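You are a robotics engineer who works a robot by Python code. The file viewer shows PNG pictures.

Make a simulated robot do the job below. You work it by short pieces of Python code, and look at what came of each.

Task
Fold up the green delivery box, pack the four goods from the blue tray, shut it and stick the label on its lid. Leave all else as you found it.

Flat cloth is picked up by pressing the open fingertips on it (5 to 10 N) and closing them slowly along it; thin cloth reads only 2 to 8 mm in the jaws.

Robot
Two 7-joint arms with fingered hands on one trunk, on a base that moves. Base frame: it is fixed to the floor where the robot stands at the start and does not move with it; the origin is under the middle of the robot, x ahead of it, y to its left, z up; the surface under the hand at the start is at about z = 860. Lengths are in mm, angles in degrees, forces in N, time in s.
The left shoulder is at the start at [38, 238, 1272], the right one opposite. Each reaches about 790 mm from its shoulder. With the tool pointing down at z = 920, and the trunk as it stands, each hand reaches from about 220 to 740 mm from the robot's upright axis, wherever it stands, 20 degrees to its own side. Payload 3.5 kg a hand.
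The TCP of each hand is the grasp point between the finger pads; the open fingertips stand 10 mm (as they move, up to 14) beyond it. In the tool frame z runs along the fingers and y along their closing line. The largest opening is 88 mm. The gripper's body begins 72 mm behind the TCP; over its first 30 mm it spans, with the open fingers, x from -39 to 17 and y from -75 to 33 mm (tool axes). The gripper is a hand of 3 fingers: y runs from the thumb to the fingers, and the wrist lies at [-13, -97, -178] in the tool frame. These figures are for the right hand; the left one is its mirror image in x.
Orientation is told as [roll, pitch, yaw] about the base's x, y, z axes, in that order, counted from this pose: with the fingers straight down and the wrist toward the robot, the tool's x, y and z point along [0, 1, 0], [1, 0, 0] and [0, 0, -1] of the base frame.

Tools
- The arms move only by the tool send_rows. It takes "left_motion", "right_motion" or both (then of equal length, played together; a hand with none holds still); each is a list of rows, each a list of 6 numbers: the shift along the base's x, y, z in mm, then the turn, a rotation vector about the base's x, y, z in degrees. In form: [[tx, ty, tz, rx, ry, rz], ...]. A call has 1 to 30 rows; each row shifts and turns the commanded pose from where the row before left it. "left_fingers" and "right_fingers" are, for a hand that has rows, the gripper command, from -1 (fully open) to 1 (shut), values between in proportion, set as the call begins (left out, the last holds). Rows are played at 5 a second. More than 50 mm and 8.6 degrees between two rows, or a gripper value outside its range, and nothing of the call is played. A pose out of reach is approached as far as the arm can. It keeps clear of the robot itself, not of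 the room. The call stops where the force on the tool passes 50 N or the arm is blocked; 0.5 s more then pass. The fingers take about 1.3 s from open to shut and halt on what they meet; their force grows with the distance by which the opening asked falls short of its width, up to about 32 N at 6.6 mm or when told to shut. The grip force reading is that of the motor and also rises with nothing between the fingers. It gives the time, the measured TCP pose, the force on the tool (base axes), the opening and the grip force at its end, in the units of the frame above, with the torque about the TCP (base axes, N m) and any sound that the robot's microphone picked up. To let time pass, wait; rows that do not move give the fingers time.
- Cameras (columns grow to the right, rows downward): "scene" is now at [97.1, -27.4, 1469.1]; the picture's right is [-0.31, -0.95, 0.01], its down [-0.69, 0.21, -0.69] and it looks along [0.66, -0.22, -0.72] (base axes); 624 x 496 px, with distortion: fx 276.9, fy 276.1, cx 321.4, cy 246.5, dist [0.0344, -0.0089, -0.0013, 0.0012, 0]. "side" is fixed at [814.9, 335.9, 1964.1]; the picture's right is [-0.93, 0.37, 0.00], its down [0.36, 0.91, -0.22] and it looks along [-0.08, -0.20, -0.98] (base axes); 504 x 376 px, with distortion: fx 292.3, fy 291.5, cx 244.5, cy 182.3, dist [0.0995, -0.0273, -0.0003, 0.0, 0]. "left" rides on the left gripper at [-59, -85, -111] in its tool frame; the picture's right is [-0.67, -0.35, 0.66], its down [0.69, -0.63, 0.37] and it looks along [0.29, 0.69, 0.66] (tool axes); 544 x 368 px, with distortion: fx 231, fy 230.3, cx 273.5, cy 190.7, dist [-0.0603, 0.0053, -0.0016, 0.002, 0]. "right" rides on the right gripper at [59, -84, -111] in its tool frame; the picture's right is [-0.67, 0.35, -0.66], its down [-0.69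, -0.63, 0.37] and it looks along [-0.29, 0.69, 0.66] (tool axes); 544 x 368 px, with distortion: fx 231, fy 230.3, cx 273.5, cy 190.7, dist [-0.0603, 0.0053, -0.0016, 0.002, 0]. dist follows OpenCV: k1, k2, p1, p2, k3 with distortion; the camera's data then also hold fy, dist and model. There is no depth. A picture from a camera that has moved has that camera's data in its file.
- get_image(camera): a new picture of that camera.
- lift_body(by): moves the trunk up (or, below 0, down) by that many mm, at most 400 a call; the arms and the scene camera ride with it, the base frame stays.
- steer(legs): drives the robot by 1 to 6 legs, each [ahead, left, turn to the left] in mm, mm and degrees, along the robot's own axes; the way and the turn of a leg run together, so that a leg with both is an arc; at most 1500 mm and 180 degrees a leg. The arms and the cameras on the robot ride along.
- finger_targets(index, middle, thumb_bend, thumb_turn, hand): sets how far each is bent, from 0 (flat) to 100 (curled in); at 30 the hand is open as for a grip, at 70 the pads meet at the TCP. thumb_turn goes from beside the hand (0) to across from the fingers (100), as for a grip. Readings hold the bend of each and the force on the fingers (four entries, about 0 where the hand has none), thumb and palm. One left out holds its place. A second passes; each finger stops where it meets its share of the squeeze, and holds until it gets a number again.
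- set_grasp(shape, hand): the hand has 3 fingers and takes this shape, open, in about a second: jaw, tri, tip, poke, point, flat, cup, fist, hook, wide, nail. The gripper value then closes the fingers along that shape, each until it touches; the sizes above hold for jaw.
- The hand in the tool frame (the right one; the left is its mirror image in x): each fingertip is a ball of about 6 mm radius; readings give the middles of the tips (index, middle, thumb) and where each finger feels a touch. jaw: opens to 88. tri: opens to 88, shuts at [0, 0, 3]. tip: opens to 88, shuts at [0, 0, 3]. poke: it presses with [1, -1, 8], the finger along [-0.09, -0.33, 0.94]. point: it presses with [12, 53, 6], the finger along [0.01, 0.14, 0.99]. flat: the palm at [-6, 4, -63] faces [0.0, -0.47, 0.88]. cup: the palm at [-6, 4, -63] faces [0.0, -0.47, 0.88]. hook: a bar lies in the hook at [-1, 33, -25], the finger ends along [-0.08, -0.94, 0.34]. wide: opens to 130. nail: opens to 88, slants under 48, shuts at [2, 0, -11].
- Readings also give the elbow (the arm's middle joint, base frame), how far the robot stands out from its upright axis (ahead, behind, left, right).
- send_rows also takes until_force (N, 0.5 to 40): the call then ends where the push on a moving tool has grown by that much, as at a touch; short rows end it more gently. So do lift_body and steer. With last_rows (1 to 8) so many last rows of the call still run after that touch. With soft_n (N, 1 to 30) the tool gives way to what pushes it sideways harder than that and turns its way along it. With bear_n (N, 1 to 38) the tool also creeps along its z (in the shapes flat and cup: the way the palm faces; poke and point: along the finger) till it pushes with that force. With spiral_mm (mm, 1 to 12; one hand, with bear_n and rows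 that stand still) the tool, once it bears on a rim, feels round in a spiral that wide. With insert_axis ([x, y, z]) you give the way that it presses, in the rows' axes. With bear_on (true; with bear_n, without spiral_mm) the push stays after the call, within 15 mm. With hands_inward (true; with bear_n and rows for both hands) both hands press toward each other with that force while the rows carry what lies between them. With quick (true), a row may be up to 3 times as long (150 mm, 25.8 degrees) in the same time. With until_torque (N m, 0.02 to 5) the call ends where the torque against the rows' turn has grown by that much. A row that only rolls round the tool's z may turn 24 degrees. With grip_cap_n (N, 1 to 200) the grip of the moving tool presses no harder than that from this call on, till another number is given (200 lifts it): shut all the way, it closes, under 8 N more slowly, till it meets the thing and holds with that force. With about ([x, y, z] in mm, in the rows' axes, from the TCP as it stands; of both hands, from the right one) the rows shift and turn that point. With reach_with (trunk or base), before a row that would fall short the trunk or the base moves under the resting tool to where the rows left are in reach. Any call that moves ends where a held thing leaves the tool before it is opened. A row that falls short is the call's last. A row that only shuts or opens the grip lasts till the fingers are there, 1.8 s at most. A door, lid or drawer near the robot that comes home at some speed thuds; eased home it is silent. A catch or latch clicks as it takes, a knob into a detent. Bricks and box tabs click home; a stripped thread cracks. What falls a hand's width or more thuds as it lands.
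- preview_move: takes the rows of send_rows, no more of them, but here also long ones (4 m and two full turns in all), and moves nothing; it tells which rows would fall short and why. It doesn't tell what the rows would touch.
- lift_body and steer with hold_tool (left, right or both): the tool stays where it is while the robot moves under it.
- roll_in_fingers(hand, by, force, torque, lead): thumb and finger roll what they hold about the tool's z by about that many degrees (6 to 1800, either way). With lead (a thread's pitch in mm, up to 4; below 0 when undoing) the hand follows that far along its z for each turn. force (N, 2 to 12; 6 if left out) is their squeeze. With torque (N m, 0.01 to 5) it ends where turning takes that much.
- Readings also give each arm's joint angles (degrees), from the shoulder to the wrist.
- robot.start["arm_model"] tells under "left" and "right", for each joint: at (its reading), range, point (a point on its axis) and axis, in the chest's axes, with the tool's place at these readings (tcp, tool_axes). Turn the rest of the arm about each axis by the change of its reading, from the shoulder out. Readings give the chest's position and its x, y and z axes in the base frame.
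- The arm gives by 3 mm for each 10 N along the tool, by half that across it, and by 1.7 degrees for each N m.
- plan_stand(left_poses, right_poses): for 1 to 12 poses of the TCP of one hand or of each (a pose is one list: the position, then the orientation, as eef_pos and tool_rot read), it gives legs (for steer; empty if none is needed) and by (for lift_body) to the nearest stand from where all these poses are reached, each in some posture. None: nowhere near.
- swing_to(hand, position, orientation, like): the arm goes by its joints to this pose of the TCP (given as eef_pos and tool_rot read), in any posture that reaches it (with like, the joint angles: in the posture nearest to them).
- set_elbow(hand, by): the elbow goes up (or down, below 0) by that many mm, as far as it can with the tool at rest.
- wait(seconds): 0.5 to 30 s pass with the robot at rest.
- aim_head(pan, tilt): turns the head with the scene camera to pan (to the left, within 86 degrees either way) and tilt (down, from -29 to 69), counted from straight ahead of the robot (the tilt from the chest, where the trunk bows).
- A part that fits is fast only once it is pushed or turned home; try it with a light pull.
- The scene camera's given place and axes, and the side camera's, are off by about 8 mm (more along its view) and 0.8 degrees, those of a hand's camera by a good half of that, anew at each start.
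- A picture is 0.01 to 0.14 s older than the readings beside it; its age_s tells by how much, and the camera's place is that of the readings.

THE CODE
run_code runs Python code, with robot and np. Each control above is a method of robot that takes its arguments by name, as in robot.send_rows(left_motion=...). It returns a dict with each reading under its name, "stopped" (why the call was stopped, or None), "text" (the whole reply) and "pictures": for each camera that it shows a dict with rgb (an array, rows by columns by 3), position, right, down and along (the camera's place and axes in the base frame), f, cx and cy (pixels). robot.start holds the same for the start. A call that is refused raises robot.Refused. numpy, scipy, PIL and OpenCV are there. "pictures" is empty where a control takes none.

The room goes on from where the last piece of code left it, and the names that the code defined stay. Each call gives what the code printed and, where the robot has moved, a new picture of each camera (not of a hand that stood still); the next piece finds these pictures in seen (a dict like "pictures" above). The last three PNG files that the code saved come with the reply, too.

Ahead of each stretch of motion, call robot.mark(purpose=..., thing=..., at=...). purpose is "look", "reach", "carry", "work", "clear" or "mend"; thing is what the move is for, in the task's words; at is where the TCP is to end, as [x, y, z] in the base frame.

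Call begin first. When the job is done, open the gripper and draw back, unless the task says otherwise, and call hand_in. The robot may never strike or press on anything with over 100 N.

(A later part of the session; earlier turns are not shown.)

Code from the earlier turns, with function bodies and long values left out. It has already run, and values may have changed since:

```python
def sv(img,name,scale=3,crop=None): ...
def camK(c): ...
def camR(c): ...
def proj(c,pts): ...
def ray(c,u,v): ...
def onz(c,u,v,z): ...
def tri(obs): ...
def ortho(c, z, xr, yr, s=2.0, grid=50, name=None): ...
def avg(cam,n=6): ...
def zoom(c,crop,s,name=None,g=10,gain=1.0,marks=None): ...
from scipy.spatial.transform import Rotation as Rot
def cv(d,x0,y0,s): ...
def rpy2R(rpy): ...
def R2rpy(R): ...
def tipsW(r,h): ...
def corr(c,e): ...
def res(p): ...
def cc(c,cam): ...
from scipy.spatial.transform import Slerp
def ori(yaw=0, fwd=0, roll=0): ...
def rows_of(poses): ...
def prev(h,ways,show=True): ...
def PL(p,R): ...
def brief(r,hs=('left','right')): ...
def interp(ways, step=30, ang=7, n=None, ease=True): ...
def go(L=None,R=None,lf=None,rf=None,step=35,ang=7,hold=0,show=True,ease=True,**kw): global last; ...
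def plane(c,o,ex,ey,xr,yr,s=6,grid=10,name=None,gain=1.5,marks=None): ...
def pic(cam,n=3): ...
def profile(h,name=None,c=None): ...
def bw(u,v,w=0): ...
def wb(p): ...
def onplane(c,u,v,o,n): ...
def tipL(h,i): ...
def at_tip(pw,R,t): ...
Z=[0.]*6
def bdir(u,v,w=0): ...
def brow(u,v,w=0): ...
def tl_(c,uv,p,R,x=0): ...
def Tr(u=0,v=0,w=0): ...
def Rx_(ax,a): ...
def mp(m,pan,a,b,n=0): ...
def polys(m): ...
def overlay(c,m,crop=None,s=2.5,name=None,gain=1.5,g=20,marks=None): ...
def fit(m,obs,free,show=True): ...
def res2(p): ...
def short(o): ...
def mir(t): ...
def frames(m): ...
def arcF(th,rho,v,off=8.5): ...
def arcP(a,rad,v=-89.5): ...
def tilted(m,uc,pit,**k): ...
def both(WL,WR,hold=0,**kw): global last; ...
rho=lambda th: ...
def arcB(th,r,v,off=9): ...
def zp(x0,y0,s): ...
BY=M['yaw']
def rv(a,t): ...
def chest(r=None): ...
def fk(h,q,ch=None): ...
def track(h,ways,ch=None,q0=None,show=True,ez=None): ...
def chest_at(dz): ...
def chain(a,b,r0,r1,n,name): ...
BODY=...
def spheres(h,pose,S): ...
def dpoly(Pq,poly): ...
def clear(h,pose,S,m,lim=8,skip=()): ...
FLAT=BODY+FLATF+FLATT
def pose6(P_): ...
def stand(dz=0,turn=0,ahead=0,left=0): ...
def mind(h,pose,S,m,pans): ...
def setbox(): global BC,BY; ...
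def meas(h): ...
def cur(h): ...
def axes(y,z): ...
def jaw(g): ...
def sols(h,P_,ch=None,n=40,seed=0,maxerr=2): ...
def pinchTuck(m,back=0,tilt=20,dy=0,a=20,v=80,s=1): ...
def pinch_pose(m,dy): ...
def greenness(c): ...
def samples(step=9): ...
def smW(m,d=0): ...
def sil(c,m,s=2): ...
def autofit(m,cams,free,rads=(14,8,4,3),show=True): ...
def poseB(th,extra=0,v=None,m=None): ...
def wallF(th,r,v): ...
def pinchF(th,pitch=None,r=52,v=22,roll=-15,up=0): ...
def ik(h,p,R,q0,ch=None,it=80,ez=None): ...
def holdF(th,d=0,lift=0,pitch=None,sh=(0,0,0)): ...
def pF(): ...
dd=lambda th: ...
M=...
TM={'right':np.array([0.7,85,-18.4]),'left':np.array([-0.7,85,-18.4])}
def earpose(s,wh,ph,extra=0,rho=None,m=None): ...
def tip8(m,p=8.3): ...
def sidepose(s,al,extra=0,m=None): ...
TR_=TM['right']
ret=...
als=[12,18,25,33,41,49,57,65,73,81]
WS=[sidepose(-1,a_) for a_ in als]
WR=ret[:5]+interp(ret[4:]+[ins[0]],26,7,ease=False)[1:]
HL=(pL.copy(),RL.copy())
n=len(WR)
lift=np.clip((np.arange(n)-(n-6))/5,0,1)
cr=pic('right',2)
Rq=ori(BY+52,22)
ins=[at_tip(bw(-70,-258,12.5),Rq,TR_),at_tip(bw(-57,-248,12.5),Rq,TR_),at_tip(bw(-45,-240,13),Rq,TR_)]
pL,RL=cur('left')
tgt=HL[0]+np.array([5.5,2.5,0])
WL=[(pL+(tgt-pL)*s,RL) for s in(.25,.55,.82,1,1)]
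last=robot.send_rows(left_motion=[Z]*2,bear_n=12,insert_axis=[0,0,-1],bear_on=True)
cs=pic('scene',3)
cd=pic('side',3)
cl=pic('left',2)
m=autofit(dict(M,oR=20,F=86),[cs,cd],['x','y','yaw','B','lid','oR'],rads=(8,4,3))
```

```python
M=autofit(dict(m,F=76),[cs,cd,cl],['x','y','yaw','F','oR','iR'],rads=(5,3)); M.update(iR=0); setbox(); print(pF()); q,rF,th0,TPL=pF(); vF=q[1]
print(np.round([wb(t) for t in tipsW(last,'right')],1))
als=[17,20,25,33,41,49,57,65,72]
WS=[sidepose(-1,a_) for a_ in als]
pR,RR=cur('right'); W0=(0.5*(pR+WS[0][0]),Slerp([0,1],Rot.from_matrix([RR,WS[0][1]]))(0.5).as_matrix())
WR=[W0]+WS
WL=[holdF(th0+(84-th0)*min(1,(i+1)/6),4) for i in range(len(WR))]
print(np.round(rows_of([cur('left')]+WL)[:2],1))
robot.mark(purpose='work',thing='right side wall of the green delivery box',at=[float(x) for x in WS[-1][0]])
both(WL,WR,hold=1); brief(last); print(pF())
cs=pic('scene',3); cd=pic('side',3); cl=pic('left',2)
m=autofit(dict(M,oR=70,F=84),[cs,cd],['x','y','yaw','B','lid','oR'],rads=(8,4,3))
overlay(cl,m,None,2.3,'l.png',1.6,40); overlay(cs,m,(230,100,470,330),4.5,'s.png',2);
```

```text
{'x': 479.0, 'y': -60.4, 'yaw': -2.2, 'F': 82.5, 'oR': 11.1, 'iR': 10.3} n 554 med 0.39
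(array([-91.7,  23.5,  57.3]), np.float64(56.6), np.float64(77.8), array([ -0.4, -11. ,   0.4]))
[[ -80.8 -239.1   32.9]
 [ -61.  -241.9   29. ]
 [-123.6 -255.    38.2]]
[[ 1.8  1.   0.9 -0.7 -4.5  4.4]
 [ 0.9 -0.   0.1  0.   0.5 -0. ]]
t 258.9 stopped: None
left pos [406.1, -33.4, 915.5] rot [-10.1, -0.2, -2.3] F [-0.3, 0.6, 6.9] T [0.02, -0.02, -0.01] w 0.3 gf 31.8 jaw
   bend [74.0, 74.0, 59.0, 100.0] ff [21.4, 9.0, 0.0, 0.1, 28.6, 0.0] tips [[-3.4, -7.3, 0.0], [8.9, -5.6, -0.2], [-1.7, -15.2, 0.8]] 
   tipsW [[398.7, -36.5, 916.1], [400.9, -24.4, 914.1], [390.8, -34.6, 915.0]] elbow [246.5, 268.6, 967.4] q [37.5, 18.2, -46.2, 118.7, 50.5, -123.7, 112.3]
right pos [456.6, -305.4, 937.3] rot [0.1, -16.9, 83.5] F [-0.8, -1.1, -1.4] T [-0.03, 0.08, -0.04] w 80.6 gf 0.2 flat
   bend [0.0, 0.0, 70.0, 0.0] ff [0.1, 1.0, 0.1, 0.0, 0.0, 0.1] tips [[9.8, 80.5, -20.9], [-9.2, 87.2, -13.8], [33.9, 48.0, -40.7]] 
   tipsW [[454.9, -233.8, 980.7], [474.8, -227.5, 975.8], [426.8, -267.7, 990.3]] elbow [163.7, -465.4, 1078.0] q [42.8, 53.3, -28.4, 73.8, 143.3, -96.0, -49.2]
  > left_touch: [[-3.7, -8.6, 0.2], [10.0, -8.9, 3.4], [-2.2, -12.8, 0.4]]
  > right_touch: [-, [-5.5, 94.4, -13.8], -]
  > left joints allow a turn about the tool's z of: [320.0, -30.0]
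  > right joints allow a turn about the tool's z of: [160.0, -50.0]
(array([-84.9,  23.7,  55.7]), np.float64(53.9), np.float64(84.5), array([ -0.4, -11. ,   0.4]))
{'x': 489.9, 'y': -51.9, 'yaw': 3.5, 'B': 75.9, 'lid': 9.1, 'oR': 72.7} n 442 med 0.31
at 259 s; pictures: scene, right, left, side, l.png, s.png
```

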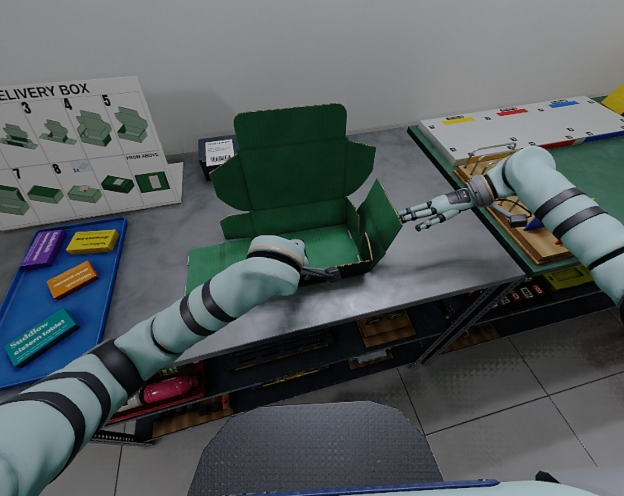

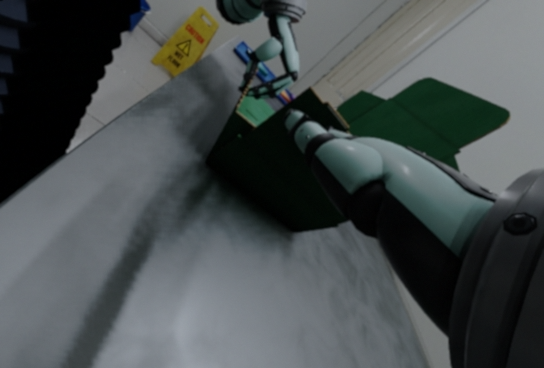

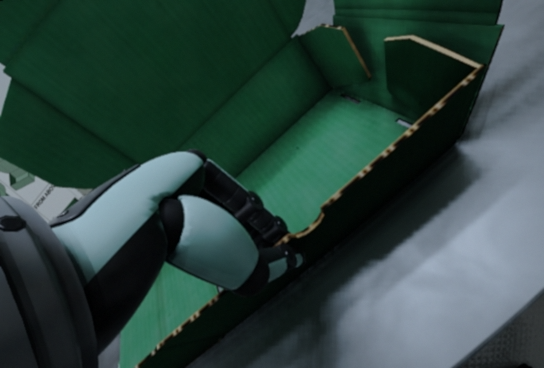

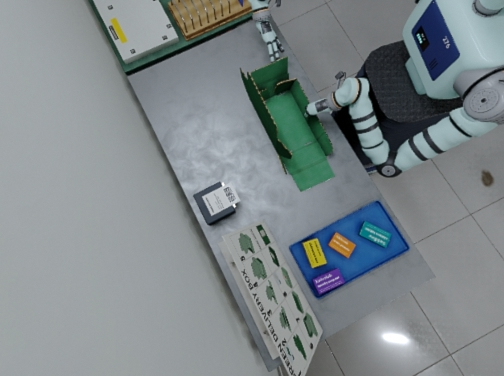

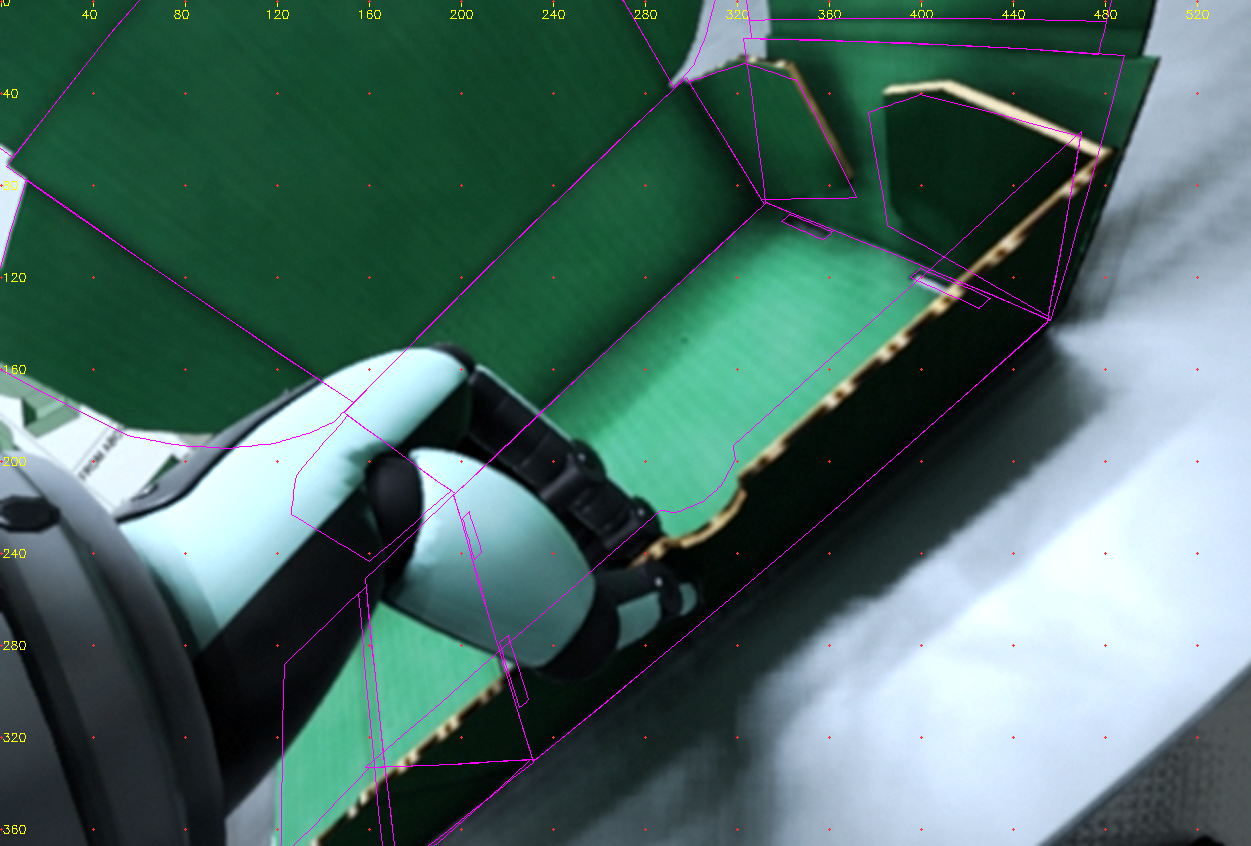

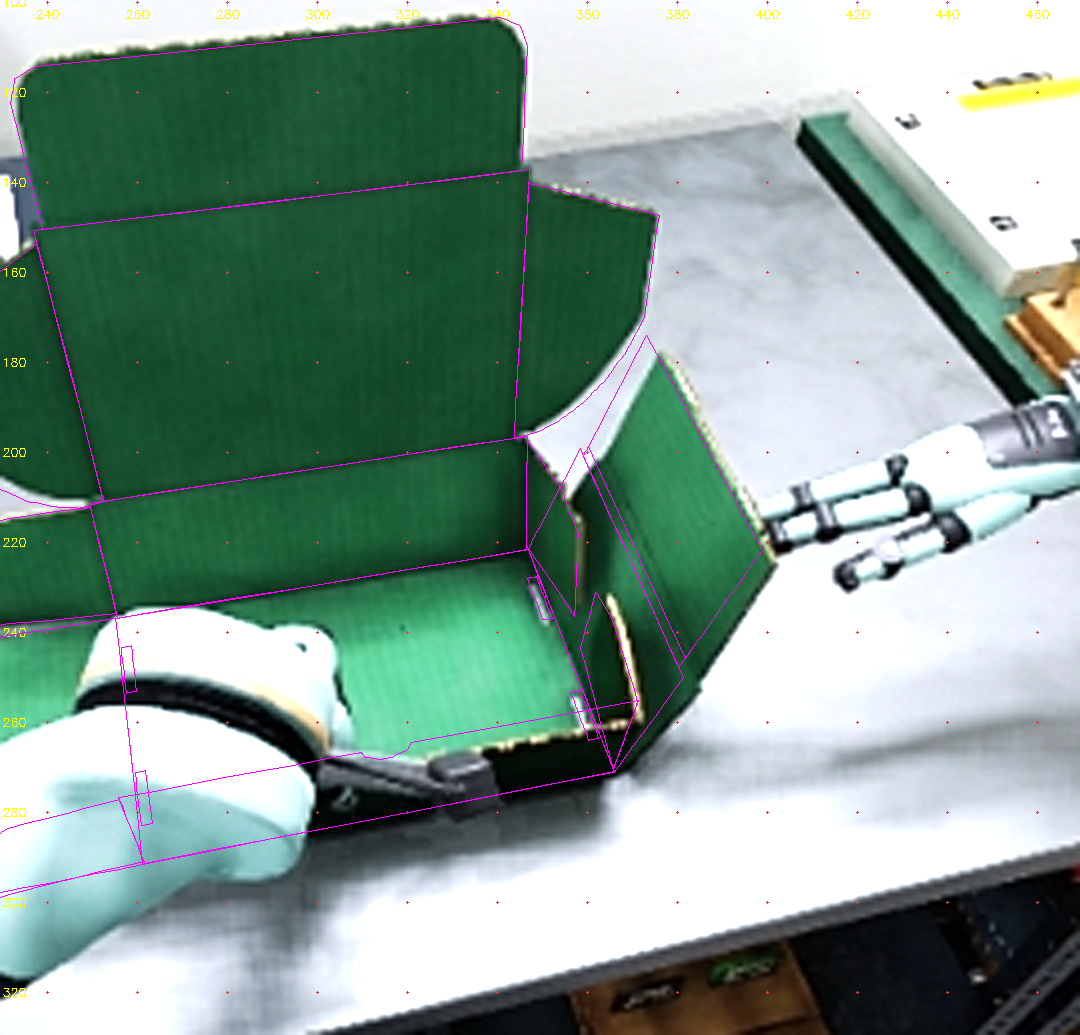

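```python
M=m; setbox(); q,rF,th0,TPL=pF(); vF=q[1]; print(q,rF,th0)
robot.mark(purpose='work',thing='front wall of the green delivery box (hold it upright)',at=[float(x) for x in holdF(90,4)[0]])
last=robot.send_rows(left_motion=[Z]*2,bear_n=14,insert_axis=[0,0,-1],bear_on=True)
pc,Rc=cur('left'); tgt=holdF(91,0,pitch=-2); d=tgt[0]-pc; d[2]=1.0; dr=Rot.from_matrix(tgt[1]@Rc.T).as_rotvec(degrees=True); print(np.round(d,1),np.round(dr,1))
last=robot.send_rows(left_motion=[[float(x) for x in np.r_[d,dr]/4]]*4+[Z],bear_n=14,insert_axis=[0,0,-1],bear_on=True); print(last['left_ft_force'],pF())
last=robot.finger_targets(hand='right',index=9,middle=12,thumb_bend=68,thumb_turn=100); brief(last)
cs=pic('scene',3); cd=pic('side',3); cl=pic('left',2)
M=autofit(dict(M,F=90),[cs,cd],['x','y','yaw','B','lid','oR'],rads=(8,4,3)); setbox(); print(pF(),np.round([wb(t) for t in tipsW(last,'right')],1))
overlay(cl,M,None,2.3,'l.png',1.6,40); overlay(cs,M,(230,100,470,330),4.5,'s.png',2);
```

```text
[-93.4  24.3  55.7] 55.4 75.7
[14.7  2.3  1. ] [0.1 2.2 5.8]
[-5.2, -0.7, 14.2] (array([-79. ,  23.3,  57.5]), np.float64(55.5), np.float64(90.7), array([ -0. , -10.9,   0.7]))
t 263.4 stopped: None
left pos [420.2, -32.8, 917.2] rot [-10.1, 2.5, 3.2] F [-5.4, -1.5, 14.5] T [-0.01, 0.23, -0.04] w 0.3 gf 31.9 jaw
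   bend [74.0, 74.0, 60.0, 100.0] ff [17.3, 8.1, 0.1, 0.1, 30.7, 0.0] tips [[-3.4, -7.3, 0.0], [8.9, -5.6, -0.2], [-1.0, -15.0, 1.4]] 
   tipsW [[413.1, -36.5, 918.1], [414.1, -24.3, 916.1], [405.3, -34.9, 916.7]] elbow [243.7, 251.6, 965.2] q [38.0, 15.0, -42.6, 114.5, 52.9, -128.3, 115.7]
right pos [457.1, -305.8, 939.4] rot [0.1, -17.0, 83.6] F [-0.5, -1.4, -0.4] T [0.02, 0.0, -0.03] w 76.8 gf 0.3 fingers
   bend [8.0, 6.0, 77.0, 32.0] ff [0.0, 0.7, 0.0, 0.1, 0.1, 0.0] tips [[8.0, 73.4, -12.2], [-9.3, 82.8, -9.0], [53.5, -6.7, -12.8]] 
   tipsW [[456.6, -238.7, 972.5], [474.9, -230.8, 972.2], [402.8, -310.0, 949.8]] elbow [165.7, -464.8, 1078.6] q [43.1, 53.0, -28.5, 73.2, 143.3, -96.1, -49.3]
  > left_mean force: [-4.27, -1.4, 14.4]
  > left_touch: [[-3.0, -9.2, 0.2], [8.6, -9.4, -1.0], [-1.4, -11.5, 1.1]]
  > right_mean force: [0.24, -0.82, 0.17]
  > right_touch: [-, [-6.0, 89.1, -8.3], -]
{'x': 490.9, 'y': -51.9, 'yaw': 3.6, 'B': 76.6, 'lid': 8.4, 'oR': 70.9} n 453 med 0.35
(array([-80.3,  23.4,  57.5]), np.float64(55.5), np.float64(89.4), array([ -0. , -10.9,   0.7])) [[ -45.9 -184.3  113. ]
 [ -27.1 -177.5  112.7]
 [-104.  -252.    90.3]]
at 263 s; pictures: scene, right, left, side, l.png, s.png
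```

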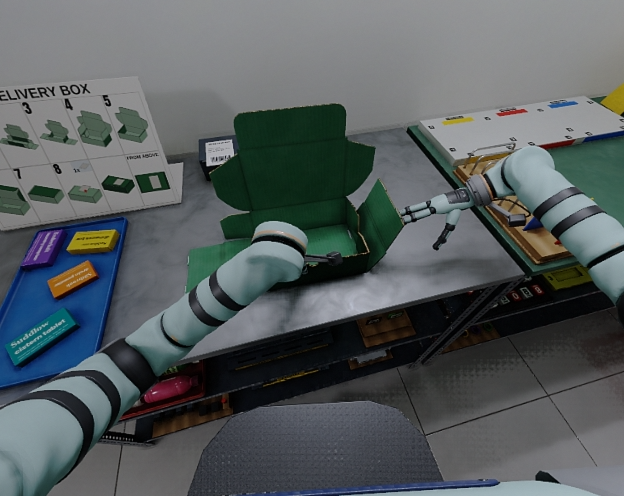

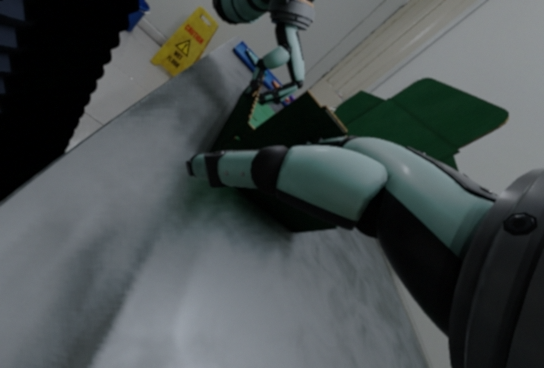

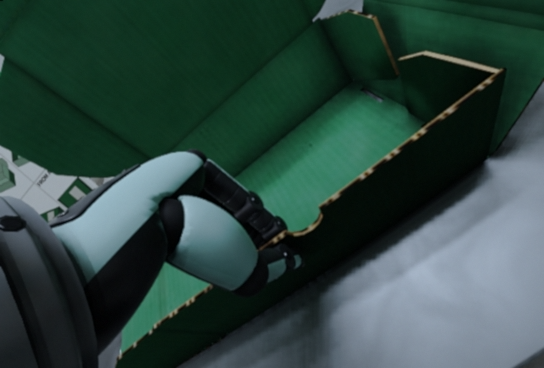

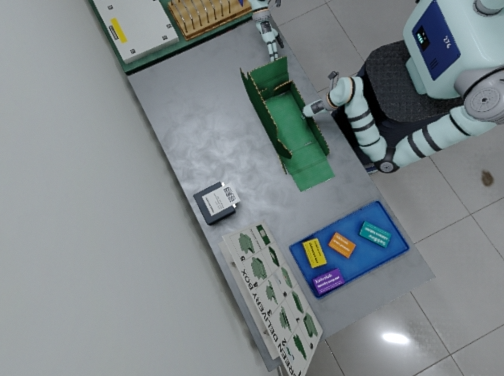

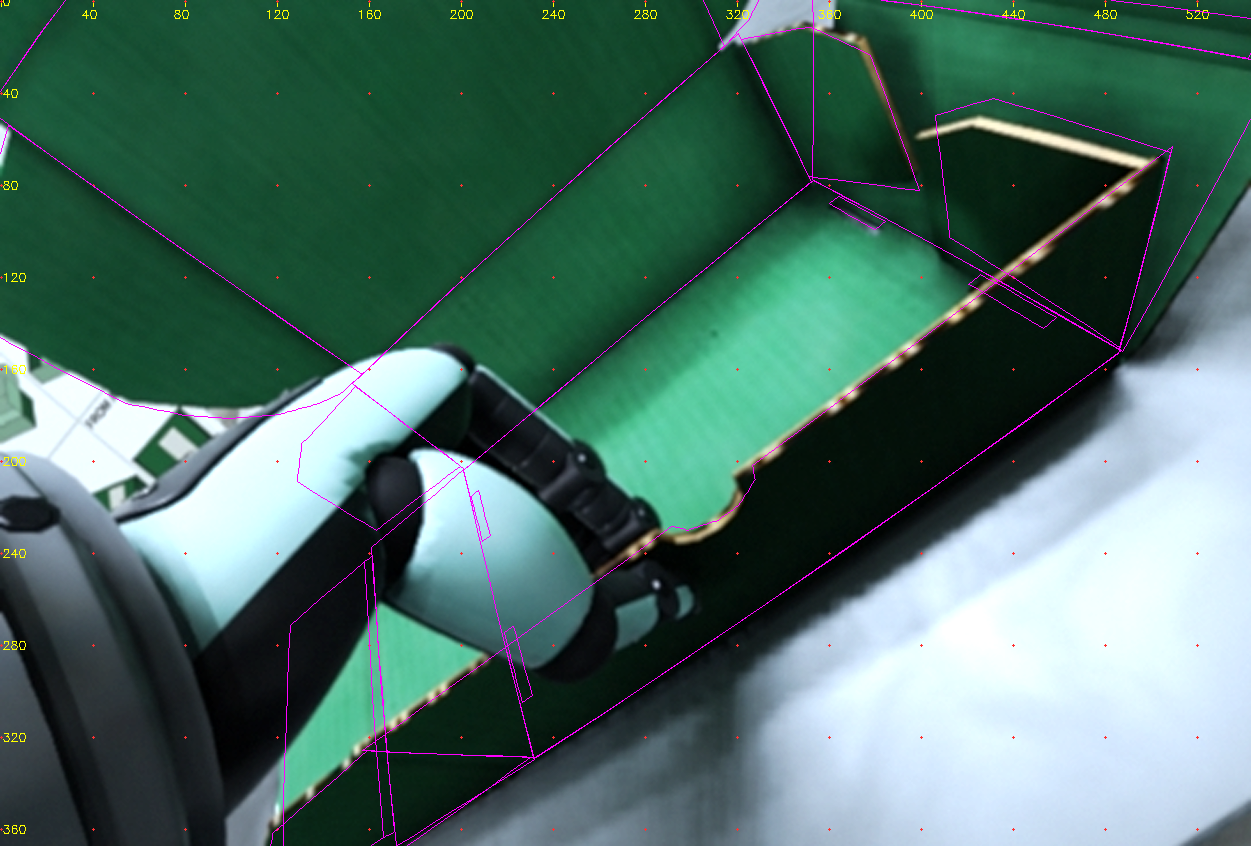

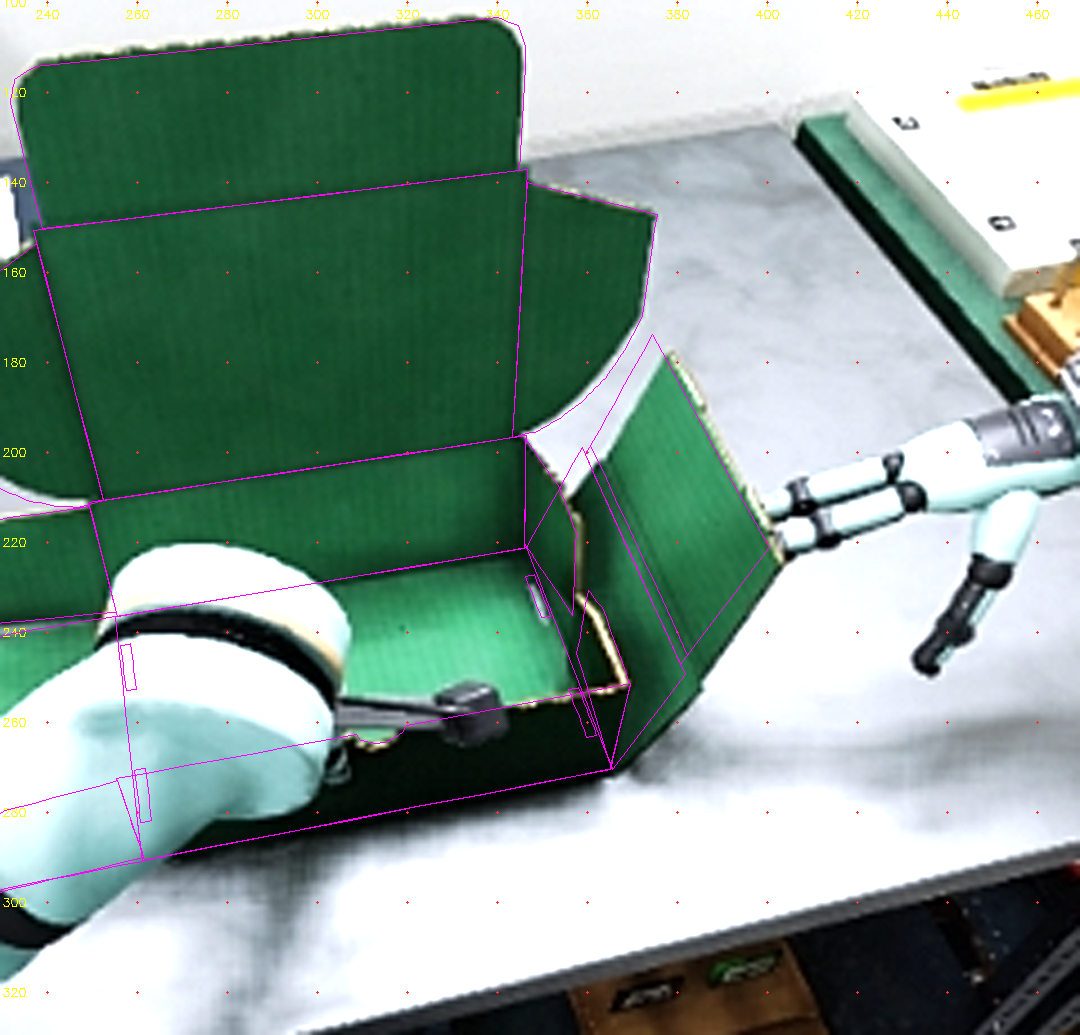

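```python
last=robot.send_rows(left_motion=[brow(-1.0,-0.3,0),brow(-1.0,-0.3,0)]+[Z]*3,bear_n=14,insert_axis=[0,0,-1],bear_on=True); brief(last); print(pF(),np.round([wb(t) for t in tipsW(last,'right')],1))
```

```text
t 264.9 stopped: None
left pos [419.1, -32.6, 917.7] rot [-10.1, 2.5, 3.2] F [-1.0, -2.0, 12.6] T [-0.04, 0.19, -0.01] w 0.3 gf 31.9 jaw
   bend [74.0, 74.0, 60.0, 100.0] ff [19.2, 8.8, 0.1, 0.0, 29.6, 0.0] tips [[-4.2, -6.3, -0.6], [8.7, -4.7, 0.5], [-2.0, -14.2, 1.0]] 
   tipsW [[413.1, -37.0, 919.3], [413.9, -24.4, 915.9], [405.0, -35.5, 917.7]] elbow [244.9, 250.5, 964.2] q [37.7, 14.8, -42.6, 114.8, 52.8, -128.7, 115.9]
right pos [457.1, -307.0, 936.9] rot [0.1, -17.0, 83.5] F [0.3, -0.5, 0.4] T [0.0, -0.01, 0.0] w 78.6 gf 0.2 fingers
   bend [7.0, 13.0, 77.0, 32.0] ff [0.8, 0.1, 0.0, 0.0, 0.0, 0.1] tips [[8.2, 74.4, -14.2], [-8.7, 75.1, -6.0], [53.5, -7.5, -13.7]] 
   tipsW [[456.6, -239.5, 972.2], [473.7, -238.4, 964.6], [402.7, -312.1, 947.9]] elbow [166.4, -464.8, 1077.8] q [42.9, 53.1, -28.4, 73.5, 143.2, -96.0, -49.3]
  > left_mean force: [-1.37, -0.74, 13.96]
  > left_touch: [[-4.3, -9.1, 0.0], [8.7, -8.3, 0.2], [-1.2, -11.9, 0.8]]
  > right_mean force: [0.1, -0.72, -0.42]
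  > right_touch: [[11.5, 80.5, -11.9], -, -]
  > left joints allow a turn about the tool's z of: [320.0, -30.0]
(array([-80.5,  22.9,  58.4]), np.float64(56.4), np.float64(89.2), array([ -0.8, -10. ,   0.4])) [[ -46.  -185.1  112.7]
 [ -28.8 -185.   105.1]
 [-104.3 -254.2   88.4]]
at 265 s; pictures: scene, side
```

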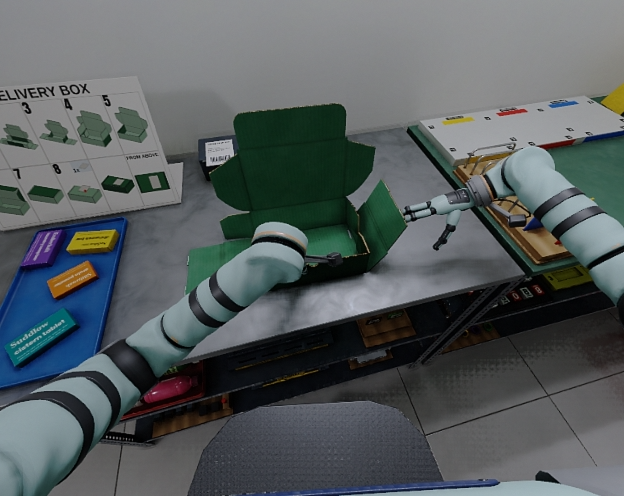

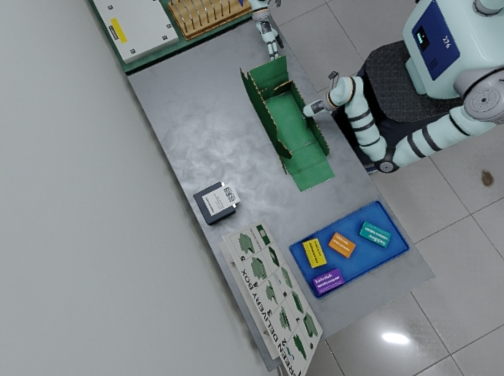

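```python
last=robot.finger_targets(hand='right',thumb_bend=68,thumb_turn=100); brief(last,('right',))
```

```text
t 266.2 stopped: None
right pos [457.1, -306.9, 937.1] rot [0.1, -17.0, 83.5] F [0.5, -2.3, -0.8] T [0.05, -0.01, -0.01] w 75.2 gf 0.3 fingers
   bend [10.0, 13.0, 76.0, 33.0] ff [0.0, 0.7, 0.1, 0.0, 0.0, 0.1] tips [[7.8, 69.8, -10.0], [-9.2, 73.9, -5.9], [51.5, -7.1, -10.7]] 
   tipsW [[456.6, -242.6, 967.1], [474.1, -239.4, 964.3], [404.8, -311.0, 945.3]] elbow [166.4, -464.8, 1077.8] q [42.9, 53.1, -28.4, 73.5, 143.2, -96.0, -49.3]
  > left_mean force: [-1.11, -2.01, 14.18]
  > left_touch: [[-4.3, -9.0, 0.4], [9.6, -9.0, -0.2], [-1.2, -12.2, 1.5]]
  > right_mean force: [0.16, -0.84, 0.19]
  > right_touch: [-, [-6.2, 79.9, -8.6], -]
at 266 s; pictures: scene, right, side
```

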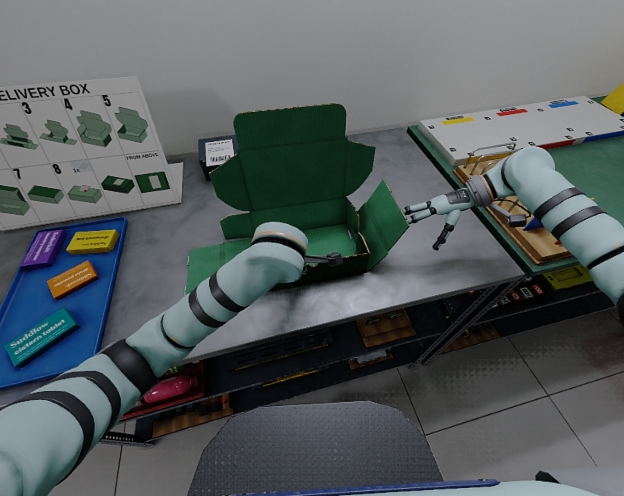

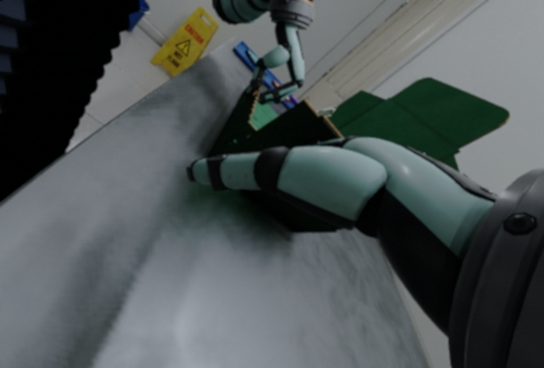

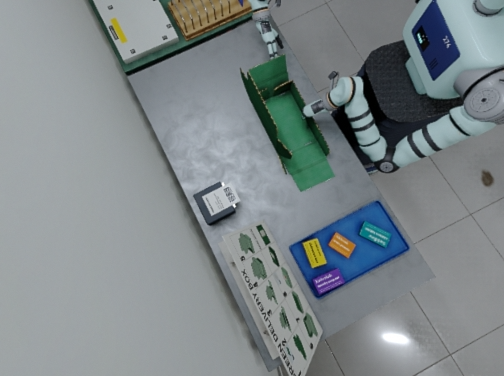

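```python
last=robot.set_grasp(shape='wide',hand='right'); brief(last,('right',))
last=robot.finger_targets(hand='right',thumb_bend=66); brief(last,('right',))
cs=pic('scene',3); cd=pic('side',3); cl=pic('left',2)
M=autofit(dict(M,oR=64,iR=5),[cs,cd],['x','y','yaw','B','lid','oR'],rads=(8,4,3)); setbox(); print(pF(),np.round([wb(t) for t in tipsW(last,'right')],1))
```

```text
t 267.1 stopped: None
right pos [457.2, -306.7, 937.0] rot [0.0, -16.9, 83.6] F [-0.3, 0.7, -0.4] T [-0.02, 0.03, -0.04] w 107.6 gf 0.1 wide
   bend [13.0, 15.0, 0.0, 88.0] ff [0.0, 0.6, 0.0, 0.0, 0.0, 0.0] tips [[4.7, 71.1, -12.0], [-9.3, 71.3, -9.8], [4.2, -69.5, -10.5]] 
   tipsW [[459.7, -242.0, 969.2], [473.7, -242.8, 967.1], [445.3, -375.3, 926.8]] elbow [166.4, -464.8, 1077.8] q [42.9, 53.1, -28.5, 73.5, 143.2, -96.0, -49.3]
  > left_touch: [[-4.1, -9.3, -0.6], [8.7, -9.0, 1.0], [-1.1, -11.7, 0.8]]
  > right_touch: [-, [-7.7, 78.8, -25.4], -]
t 268.5 stopped: None
right pos [457.1, -306.8, 937.0] rot [0.0, -16.9, 83.6] F [-0.2, -0.6, -1.1] T [-0.02, -0.01, 0.01] w 77.4 gf 0.3 fingers
   bend [13.0, 16.0, 33.0, 100.0] ff [0.0, 0.6, 0.0, 0.1, 0.0, 0.0] tips [[4.7, 71.1, -12.0], [-8.7, 69.8, -12.2], [-4.2, -19.7, 5.9]] 
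   tipsW [[459.6, -242.1, 969.2], [472.8, -244.9, 969.0], [459.4, -324.3, 925.6]] elbow [166.4, -464.8, 1077.8] q [42.9, 53.1, -28.5, 73.5, 143.2, -96.0, -49.3]
  > left_mean force: [-1.16, -1.43, 14.06]
  > left_touch: [[-4.5, -9.0, 0.3], [9.2, -8.7, 0.2], [-1.0, -11.5, 1.8]]
  > right_mean force: [-0.1, -0.32, -0.91]
  > right_touch: [-, [-7.3, 79.1, -26.7], -]
{'x': 490.8, 'y': -51.8, 'yaw': 3.5, 'B': 76.5, 'lid': 8.5, 'oR': 64.4} n 463 med 0.34
(array([-80.3,  23. ,  58.4]), np.float64(56.4), np.float64(89.4), array([ -0.8, -10. ,   0.4])) [[ -42.7 -188.1  109.7]
 [ -29.7 -191.6  109.5]
 [ -47.9 -270.1   66.1]]
at 269 s; pictures: scene, side
```

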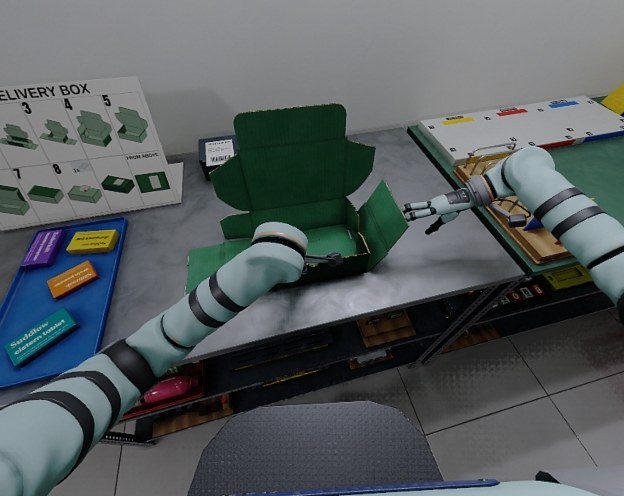

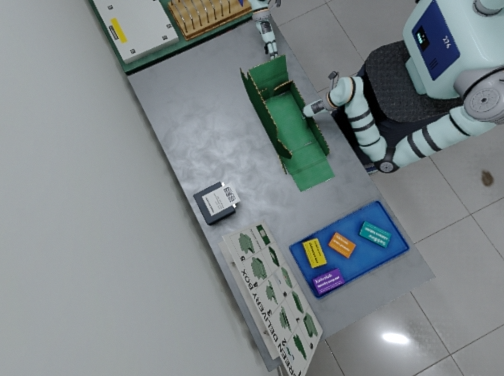

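```python
TW={'right':np.array([-2,70.5,-12.]),'left':np.array([2,70.5,-12.])}
def widef(th=(-9,2)):
    S=[]
    for x,n in((4.7,'index'),(-9,'middle')): S+=chain((x,70.5,-12),(x,72,-28),6.5,7.5,3,n)+chain((x,72,-28),(x,52,-48),7.5,8.5,3,n)+chain((x,52,-48),(x,11,-57),8.5,9,4,n)
    return S+chain((0,th[0],th[1]),(0,-28,-40),6.5,9,6,'thumb')+chain((0,-28,-40),(0,-35,-85),10,14,4,'thumb')
WIDE=BODY+widef(); WIDEF=[s for s in WIDE if s[2] in('index','middle')]
def sm(m,S,al,be): return dict(m,**{'o'+S:al,'s'+S:min(90,0.7*be),'i'+S:be-min(90,0.7*be)})
def overpose(s,al,be,L=52,u=-25,pitch=17,yaw=90,extra=0):
    h='left' if s>0 else 'right'; S='L' if s>0 else 'R'; m=sm(M,S,al,be); n=frames(m)['i'+S][:3,2]
    R=ori(BY-s*yaw,pitch); c=mp(m,'i'+S,u,s*L)
    for off in np.arange(40,3,-0.5):
        P_=at_tip(c-n*off,R,TW[h])
        if mind(h,P_,WIDEF,m,('i'+S,'o'+S))<=0: break
    return at_tip(c-n*(off+extra),R,TW[h])
seq=[(68,2,38,-34,82),(74,4,40,-32,85),(80,5,43,-29,88),(86,6,46,-26,90),(90,9,49,-25,90),(90,20,52,-25,90),(90,32,53,-25,90),(90,44,54,-25,90),(90,56,54,-25,90),(90,68,54,-25,90),(90,79,54,-25,90),(90,90,54,-25,90)]
WO=[overpose(-1,al,be,L,u,yaw=yw) for al,be,L,u,yw in seq]
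for x,P_ in zip(seq,WO): print(x[:2],np.round(wb(P_[0]+P_[1]@TW['right'])),'thumb',np.round(wb(P_[0]+P_[1]@np.array([0,-9,2]))),clear('right',P_,WIDE,sm(dict(M,eFR=90,eBR=90),'R',*x[:2]),6))
print(short(prev('right',WO,False)))
robot.mark(purpose='work',thing='right side wall of the green delivery box',at=[float(x) for x in WO[-1][0]])
both(None,WO[:8],hold=1); brief(last)
cs=pic('scene',3); cd=pic('side',3); cl=pic('left',2)
m=autofit(sm(M,'R',90,44),[cs,cd],['x','y','yaw','B','lid'],rads=(8,4,3))
overlay(cl,m,None,2.3,'l.png',1.8,40); overlay(cs,m,(230,100,470,330),4.5,'s.png',2);
```

```text
(68, 2) [ -34. -178.  114.] thumb [ -46. -249.   77.] {'middle-iR': 1, 'index-iR': 0}
(74, 4) [ -32. -163.  123.] thumb [ -40. -234.   86.] {'middle-iR': 1, 'index-iR': 0}
(80, 5) [ -29. -148.  130.] thumb [ -34. -220.   93.] {'middle-iR': 0, 'index-iR': 0}
(86, 6) [ -26. -134.  135.] thumb [ -28. -206.   98.] {'middle-iR': 0, 'index-iR': 0}
(90, 9) [ -25. -121.  139.] thumb [ -27. -193.  102.] {'middle-iR': 0, 'index-iR': 0}
(90, 20) [ -25. -110.  141.] thumb [ -27. -182.  104.] {'middle-iR': 0, 'index-iR': 0}
(90, 32) [-25. -98. 138.] thumb [ -27. -170.  102.] {'middle-iR': 0, 'index-iR': 0}
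(90, 44) [-25. -86. 133.] thumb [ -27. -158.   96.] {'middle-iR': 0, 'index-iR': 0}
(90, 56) [-25. -77. 125.] thumb [ -27. -149.   88.] {'middle-iR': 0, 'index-iR': 0}
(90, 68) [-25. -69. 115.] thumb [ -27. -141.   79.] {'middle-iR': 0, 'index-iR': 0}
(90, 79) [-25. -64. 105.] thumb [ -27. -136.   68.] {'thumb-oR': 6, 'middle-iR': 0, 'index-iR': 0}
(90, 90) [-25. -61.  94.] thumb [ -27. -132.   58.] {'thumb-eFR': 4, 'thumb-oR': 2, 'middle-iR': 0, 'index-iR': 0}
every row is in reach
t 270.6 stopped: None
left pos [419.1, -32.3, 917.6] rot [-10.1, 2.5, 3.2] F [-1.1, -1.2, 14.6] T [0.0, 0.18, -0.04] w 0.3 gf 31.8 jaw
   bend [74.0, 74.0, 60.0, 100.0] ff [18.9, 8.3, 0.0, 0.1, 28.9, 0.0] tips [[-4.2, -6.3, -0.6], [8.7, -4.7, 0.5], [-2.0, -14.2, 1.0]] 
   tipsW [[413.1, -36.7, 919.2], [413.9, -24.1, 915.8], [405.0, -35.2, 917.6]] elbow [244.9, 250.5, 964.2] q [37.7, 14.8, -42.7, 114.8, 52.7, -128.7, 115.9]
right pos [473.7, -202.9, 961.7] rot [0.1, -17.1, 93.3] F [0.2, -2.0, 0.1] T [0.11, 0.01, -0.03] w 74.0 gf 1.2 fingers
   bend [13.0, 16.0, 33.0, 100.0] ff [0.1, 2.0, 0.1, 0.1, 0.0, 0.0] tips [[4.5, 70.9, -12.3], [-8.8, 68.9, -11.5], [-4.3, -17.2, 4.5]] 
   tipsW [[465.5, -139.1, 994.3], [478.9, -140.0, 992.9], [478.9, -217.7, 952.3]] elbow [220.3, -420.1, 1081.0] q [52.7, 43.5, -34.5, 74.3, 140.5, -97.3, -43.5]
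  > left_touch: [[-3.4, -9.4, -0.8], [9.2, -9.9, 1.2], [-0.8, -11.4, 0.9]]
  > right_touch: [-, [-8.0, 72.2, -6.1], -]
  > right joints allow a turn about the tool's z of: [160.0, -50.0]
{'x': 490.6, 'y': -50.5, 'yaw': 3.5, 'B': 76.6, 'lid': 8.4} n 551 med 0.35
at 271 s; pictures: scene, right, side, l.png, s.png
```

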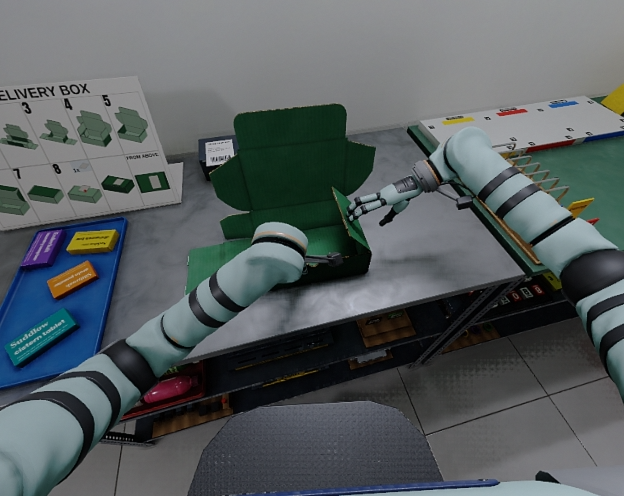

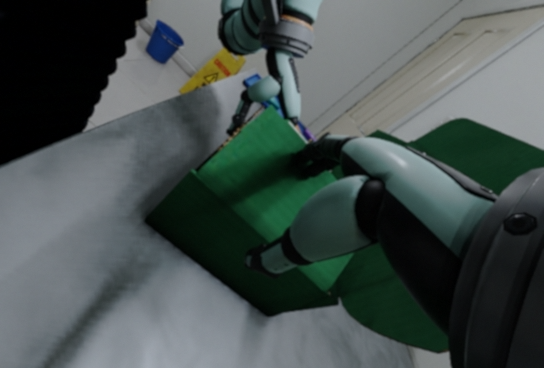

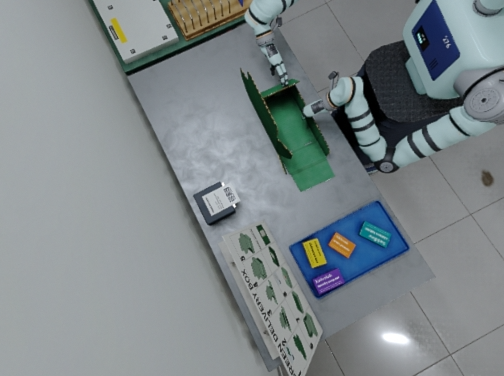

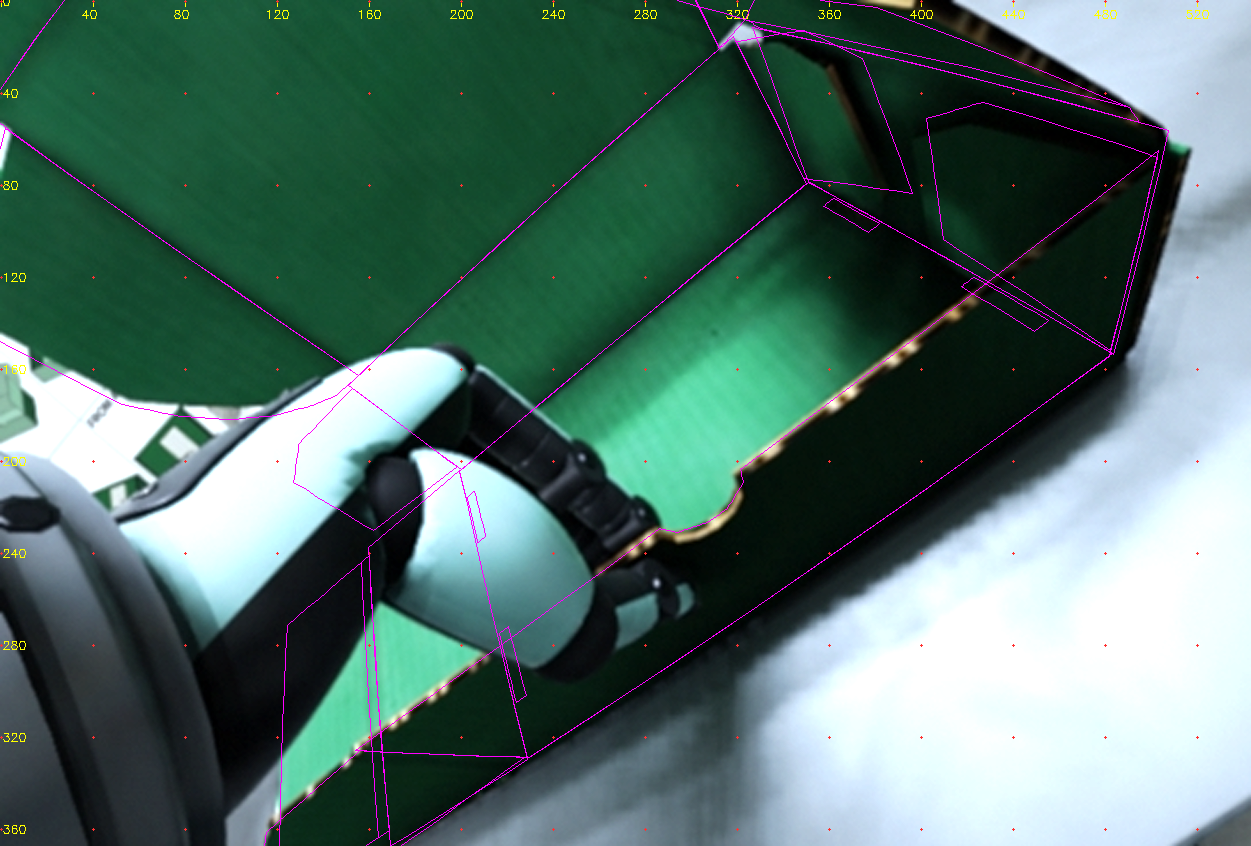

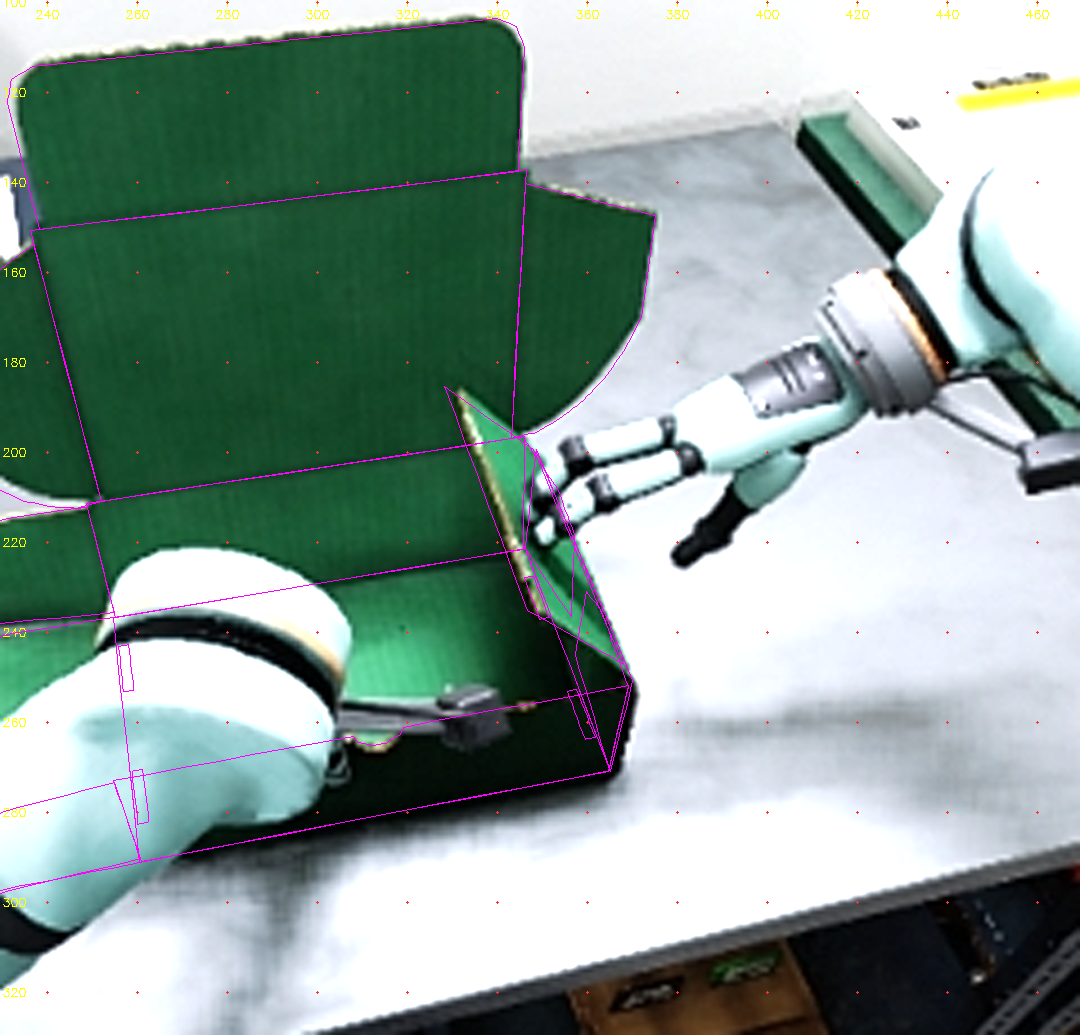

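```python
M=m; setbox(); TT=np.array(last['right_fingertips'][2]); R17=ori(BY+90,17)
WO=[at_tip(bw(-23,-y_,h_),R17,TT) for y_,h_ in((155,83),(145,73),(138,63),(133,55),(130.5,49))]
both(None,WO,hold=1); print(last['right_ft_force'],last['right_finger forces'],np.round([wb(t) for t in tipsW(last,'right')],1))
cl=pic('left',2); zoom(cl,(272,0,544,184),4.6,'l1.png',None,2.2)
last=robot.finger_targets(hand='right',index=32,middle=32); brief(last); print(np.round([wb(t) for t in tipsW(last,'right')],1))
cs=pic('scene',3); cl=pic('left',2)
m=sm(M,'R',90,120); overlay(cl,m,(272,0,544,184),4.6,'l.png',2.2,40); overlay(cs,m,(270,160,430,300),7,'s.png',2);
```

```text
[1.5, -3.3, 5.3] [1.9, 3.3, 0.0, 0.0, 0.0, 0.0] [[ -33.9  -50.2   94.3]
 [ -18.   -50.2   94.2]
 [ -23.2 -136.7   48. ]]
t 273.4 stopped: None
left pos [419.0, -32.2, 917.6] rot [-10.0, 2.4, 3.2] F [-1.9, -2.8, 14.0] T [-0.02, 0.19, -0.02] w 0.3 gf 31.8 jaw
   bend [74.0, 74.0, 60.0, 100.0] ff [18.8, 8.5, 0.1, 0.0, 28.7, 0.0] tips [[-4.2, -6.3, -0.6], [8.6, -4.5, 0.1], [-2.0, -14.2, 1.0]] 
   tipsW [[413.0, -36.6, 919.2], [414.0, -24.0, 916.2], [404.9, -35.1, 917.6]] elbow [247.9, 249.0, 965.8] q [37.8, 14.8, -42.7, 114.7, 52.7, -128.6, 115.9]
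right pos [470.0, -165.7, 919.8] rot [0.0, -18.1, 93.6] F [0.5, -0.2, 7.4] T [0.5, 0.02, -0.04] w 78.8 gf 3.5 fingers
   bend [16.0, 17.0, 33.0, 100.0] ff [2.7, 4.5, 0.0, 0.0, 0.0, 0.0] tips [[6.1, 67.3, -7.8], [-9.2, 68.9, -5.7], [-6.1, -26.5, 3.9]] 
   tipsW [[460.0, -104.7, 948.1], [475.2, -101.5, 946.6], [477.6, -189.2, 907.9]] elbow [219.7, -397.2, 1052.8] q [49.9, 37.7, -35.5, 73.0, 134.4, -92.5, -47.1]
  > left_mean force: [-0.69, -1.67, 13.98]
  > left_touch: [[-4.4, -9.3, 0.1], [8.7, -9.4, 1.0], [-0.5, -12.1, 1.3]]
  > right_mean force: [0.36, -1.65, 6.78]
  > right_touch: [[5.7, 64.9, -3.1], [-9.5, 67.7, -3.1], -]
[[ -33.8  -52.2   88.6]
 [ -18.5  -50.    87.1]
 [ -21.4 -137.7   48.4]]
at 273 s; pictures: scene, right, side, l1.png, l.png, s.png
```

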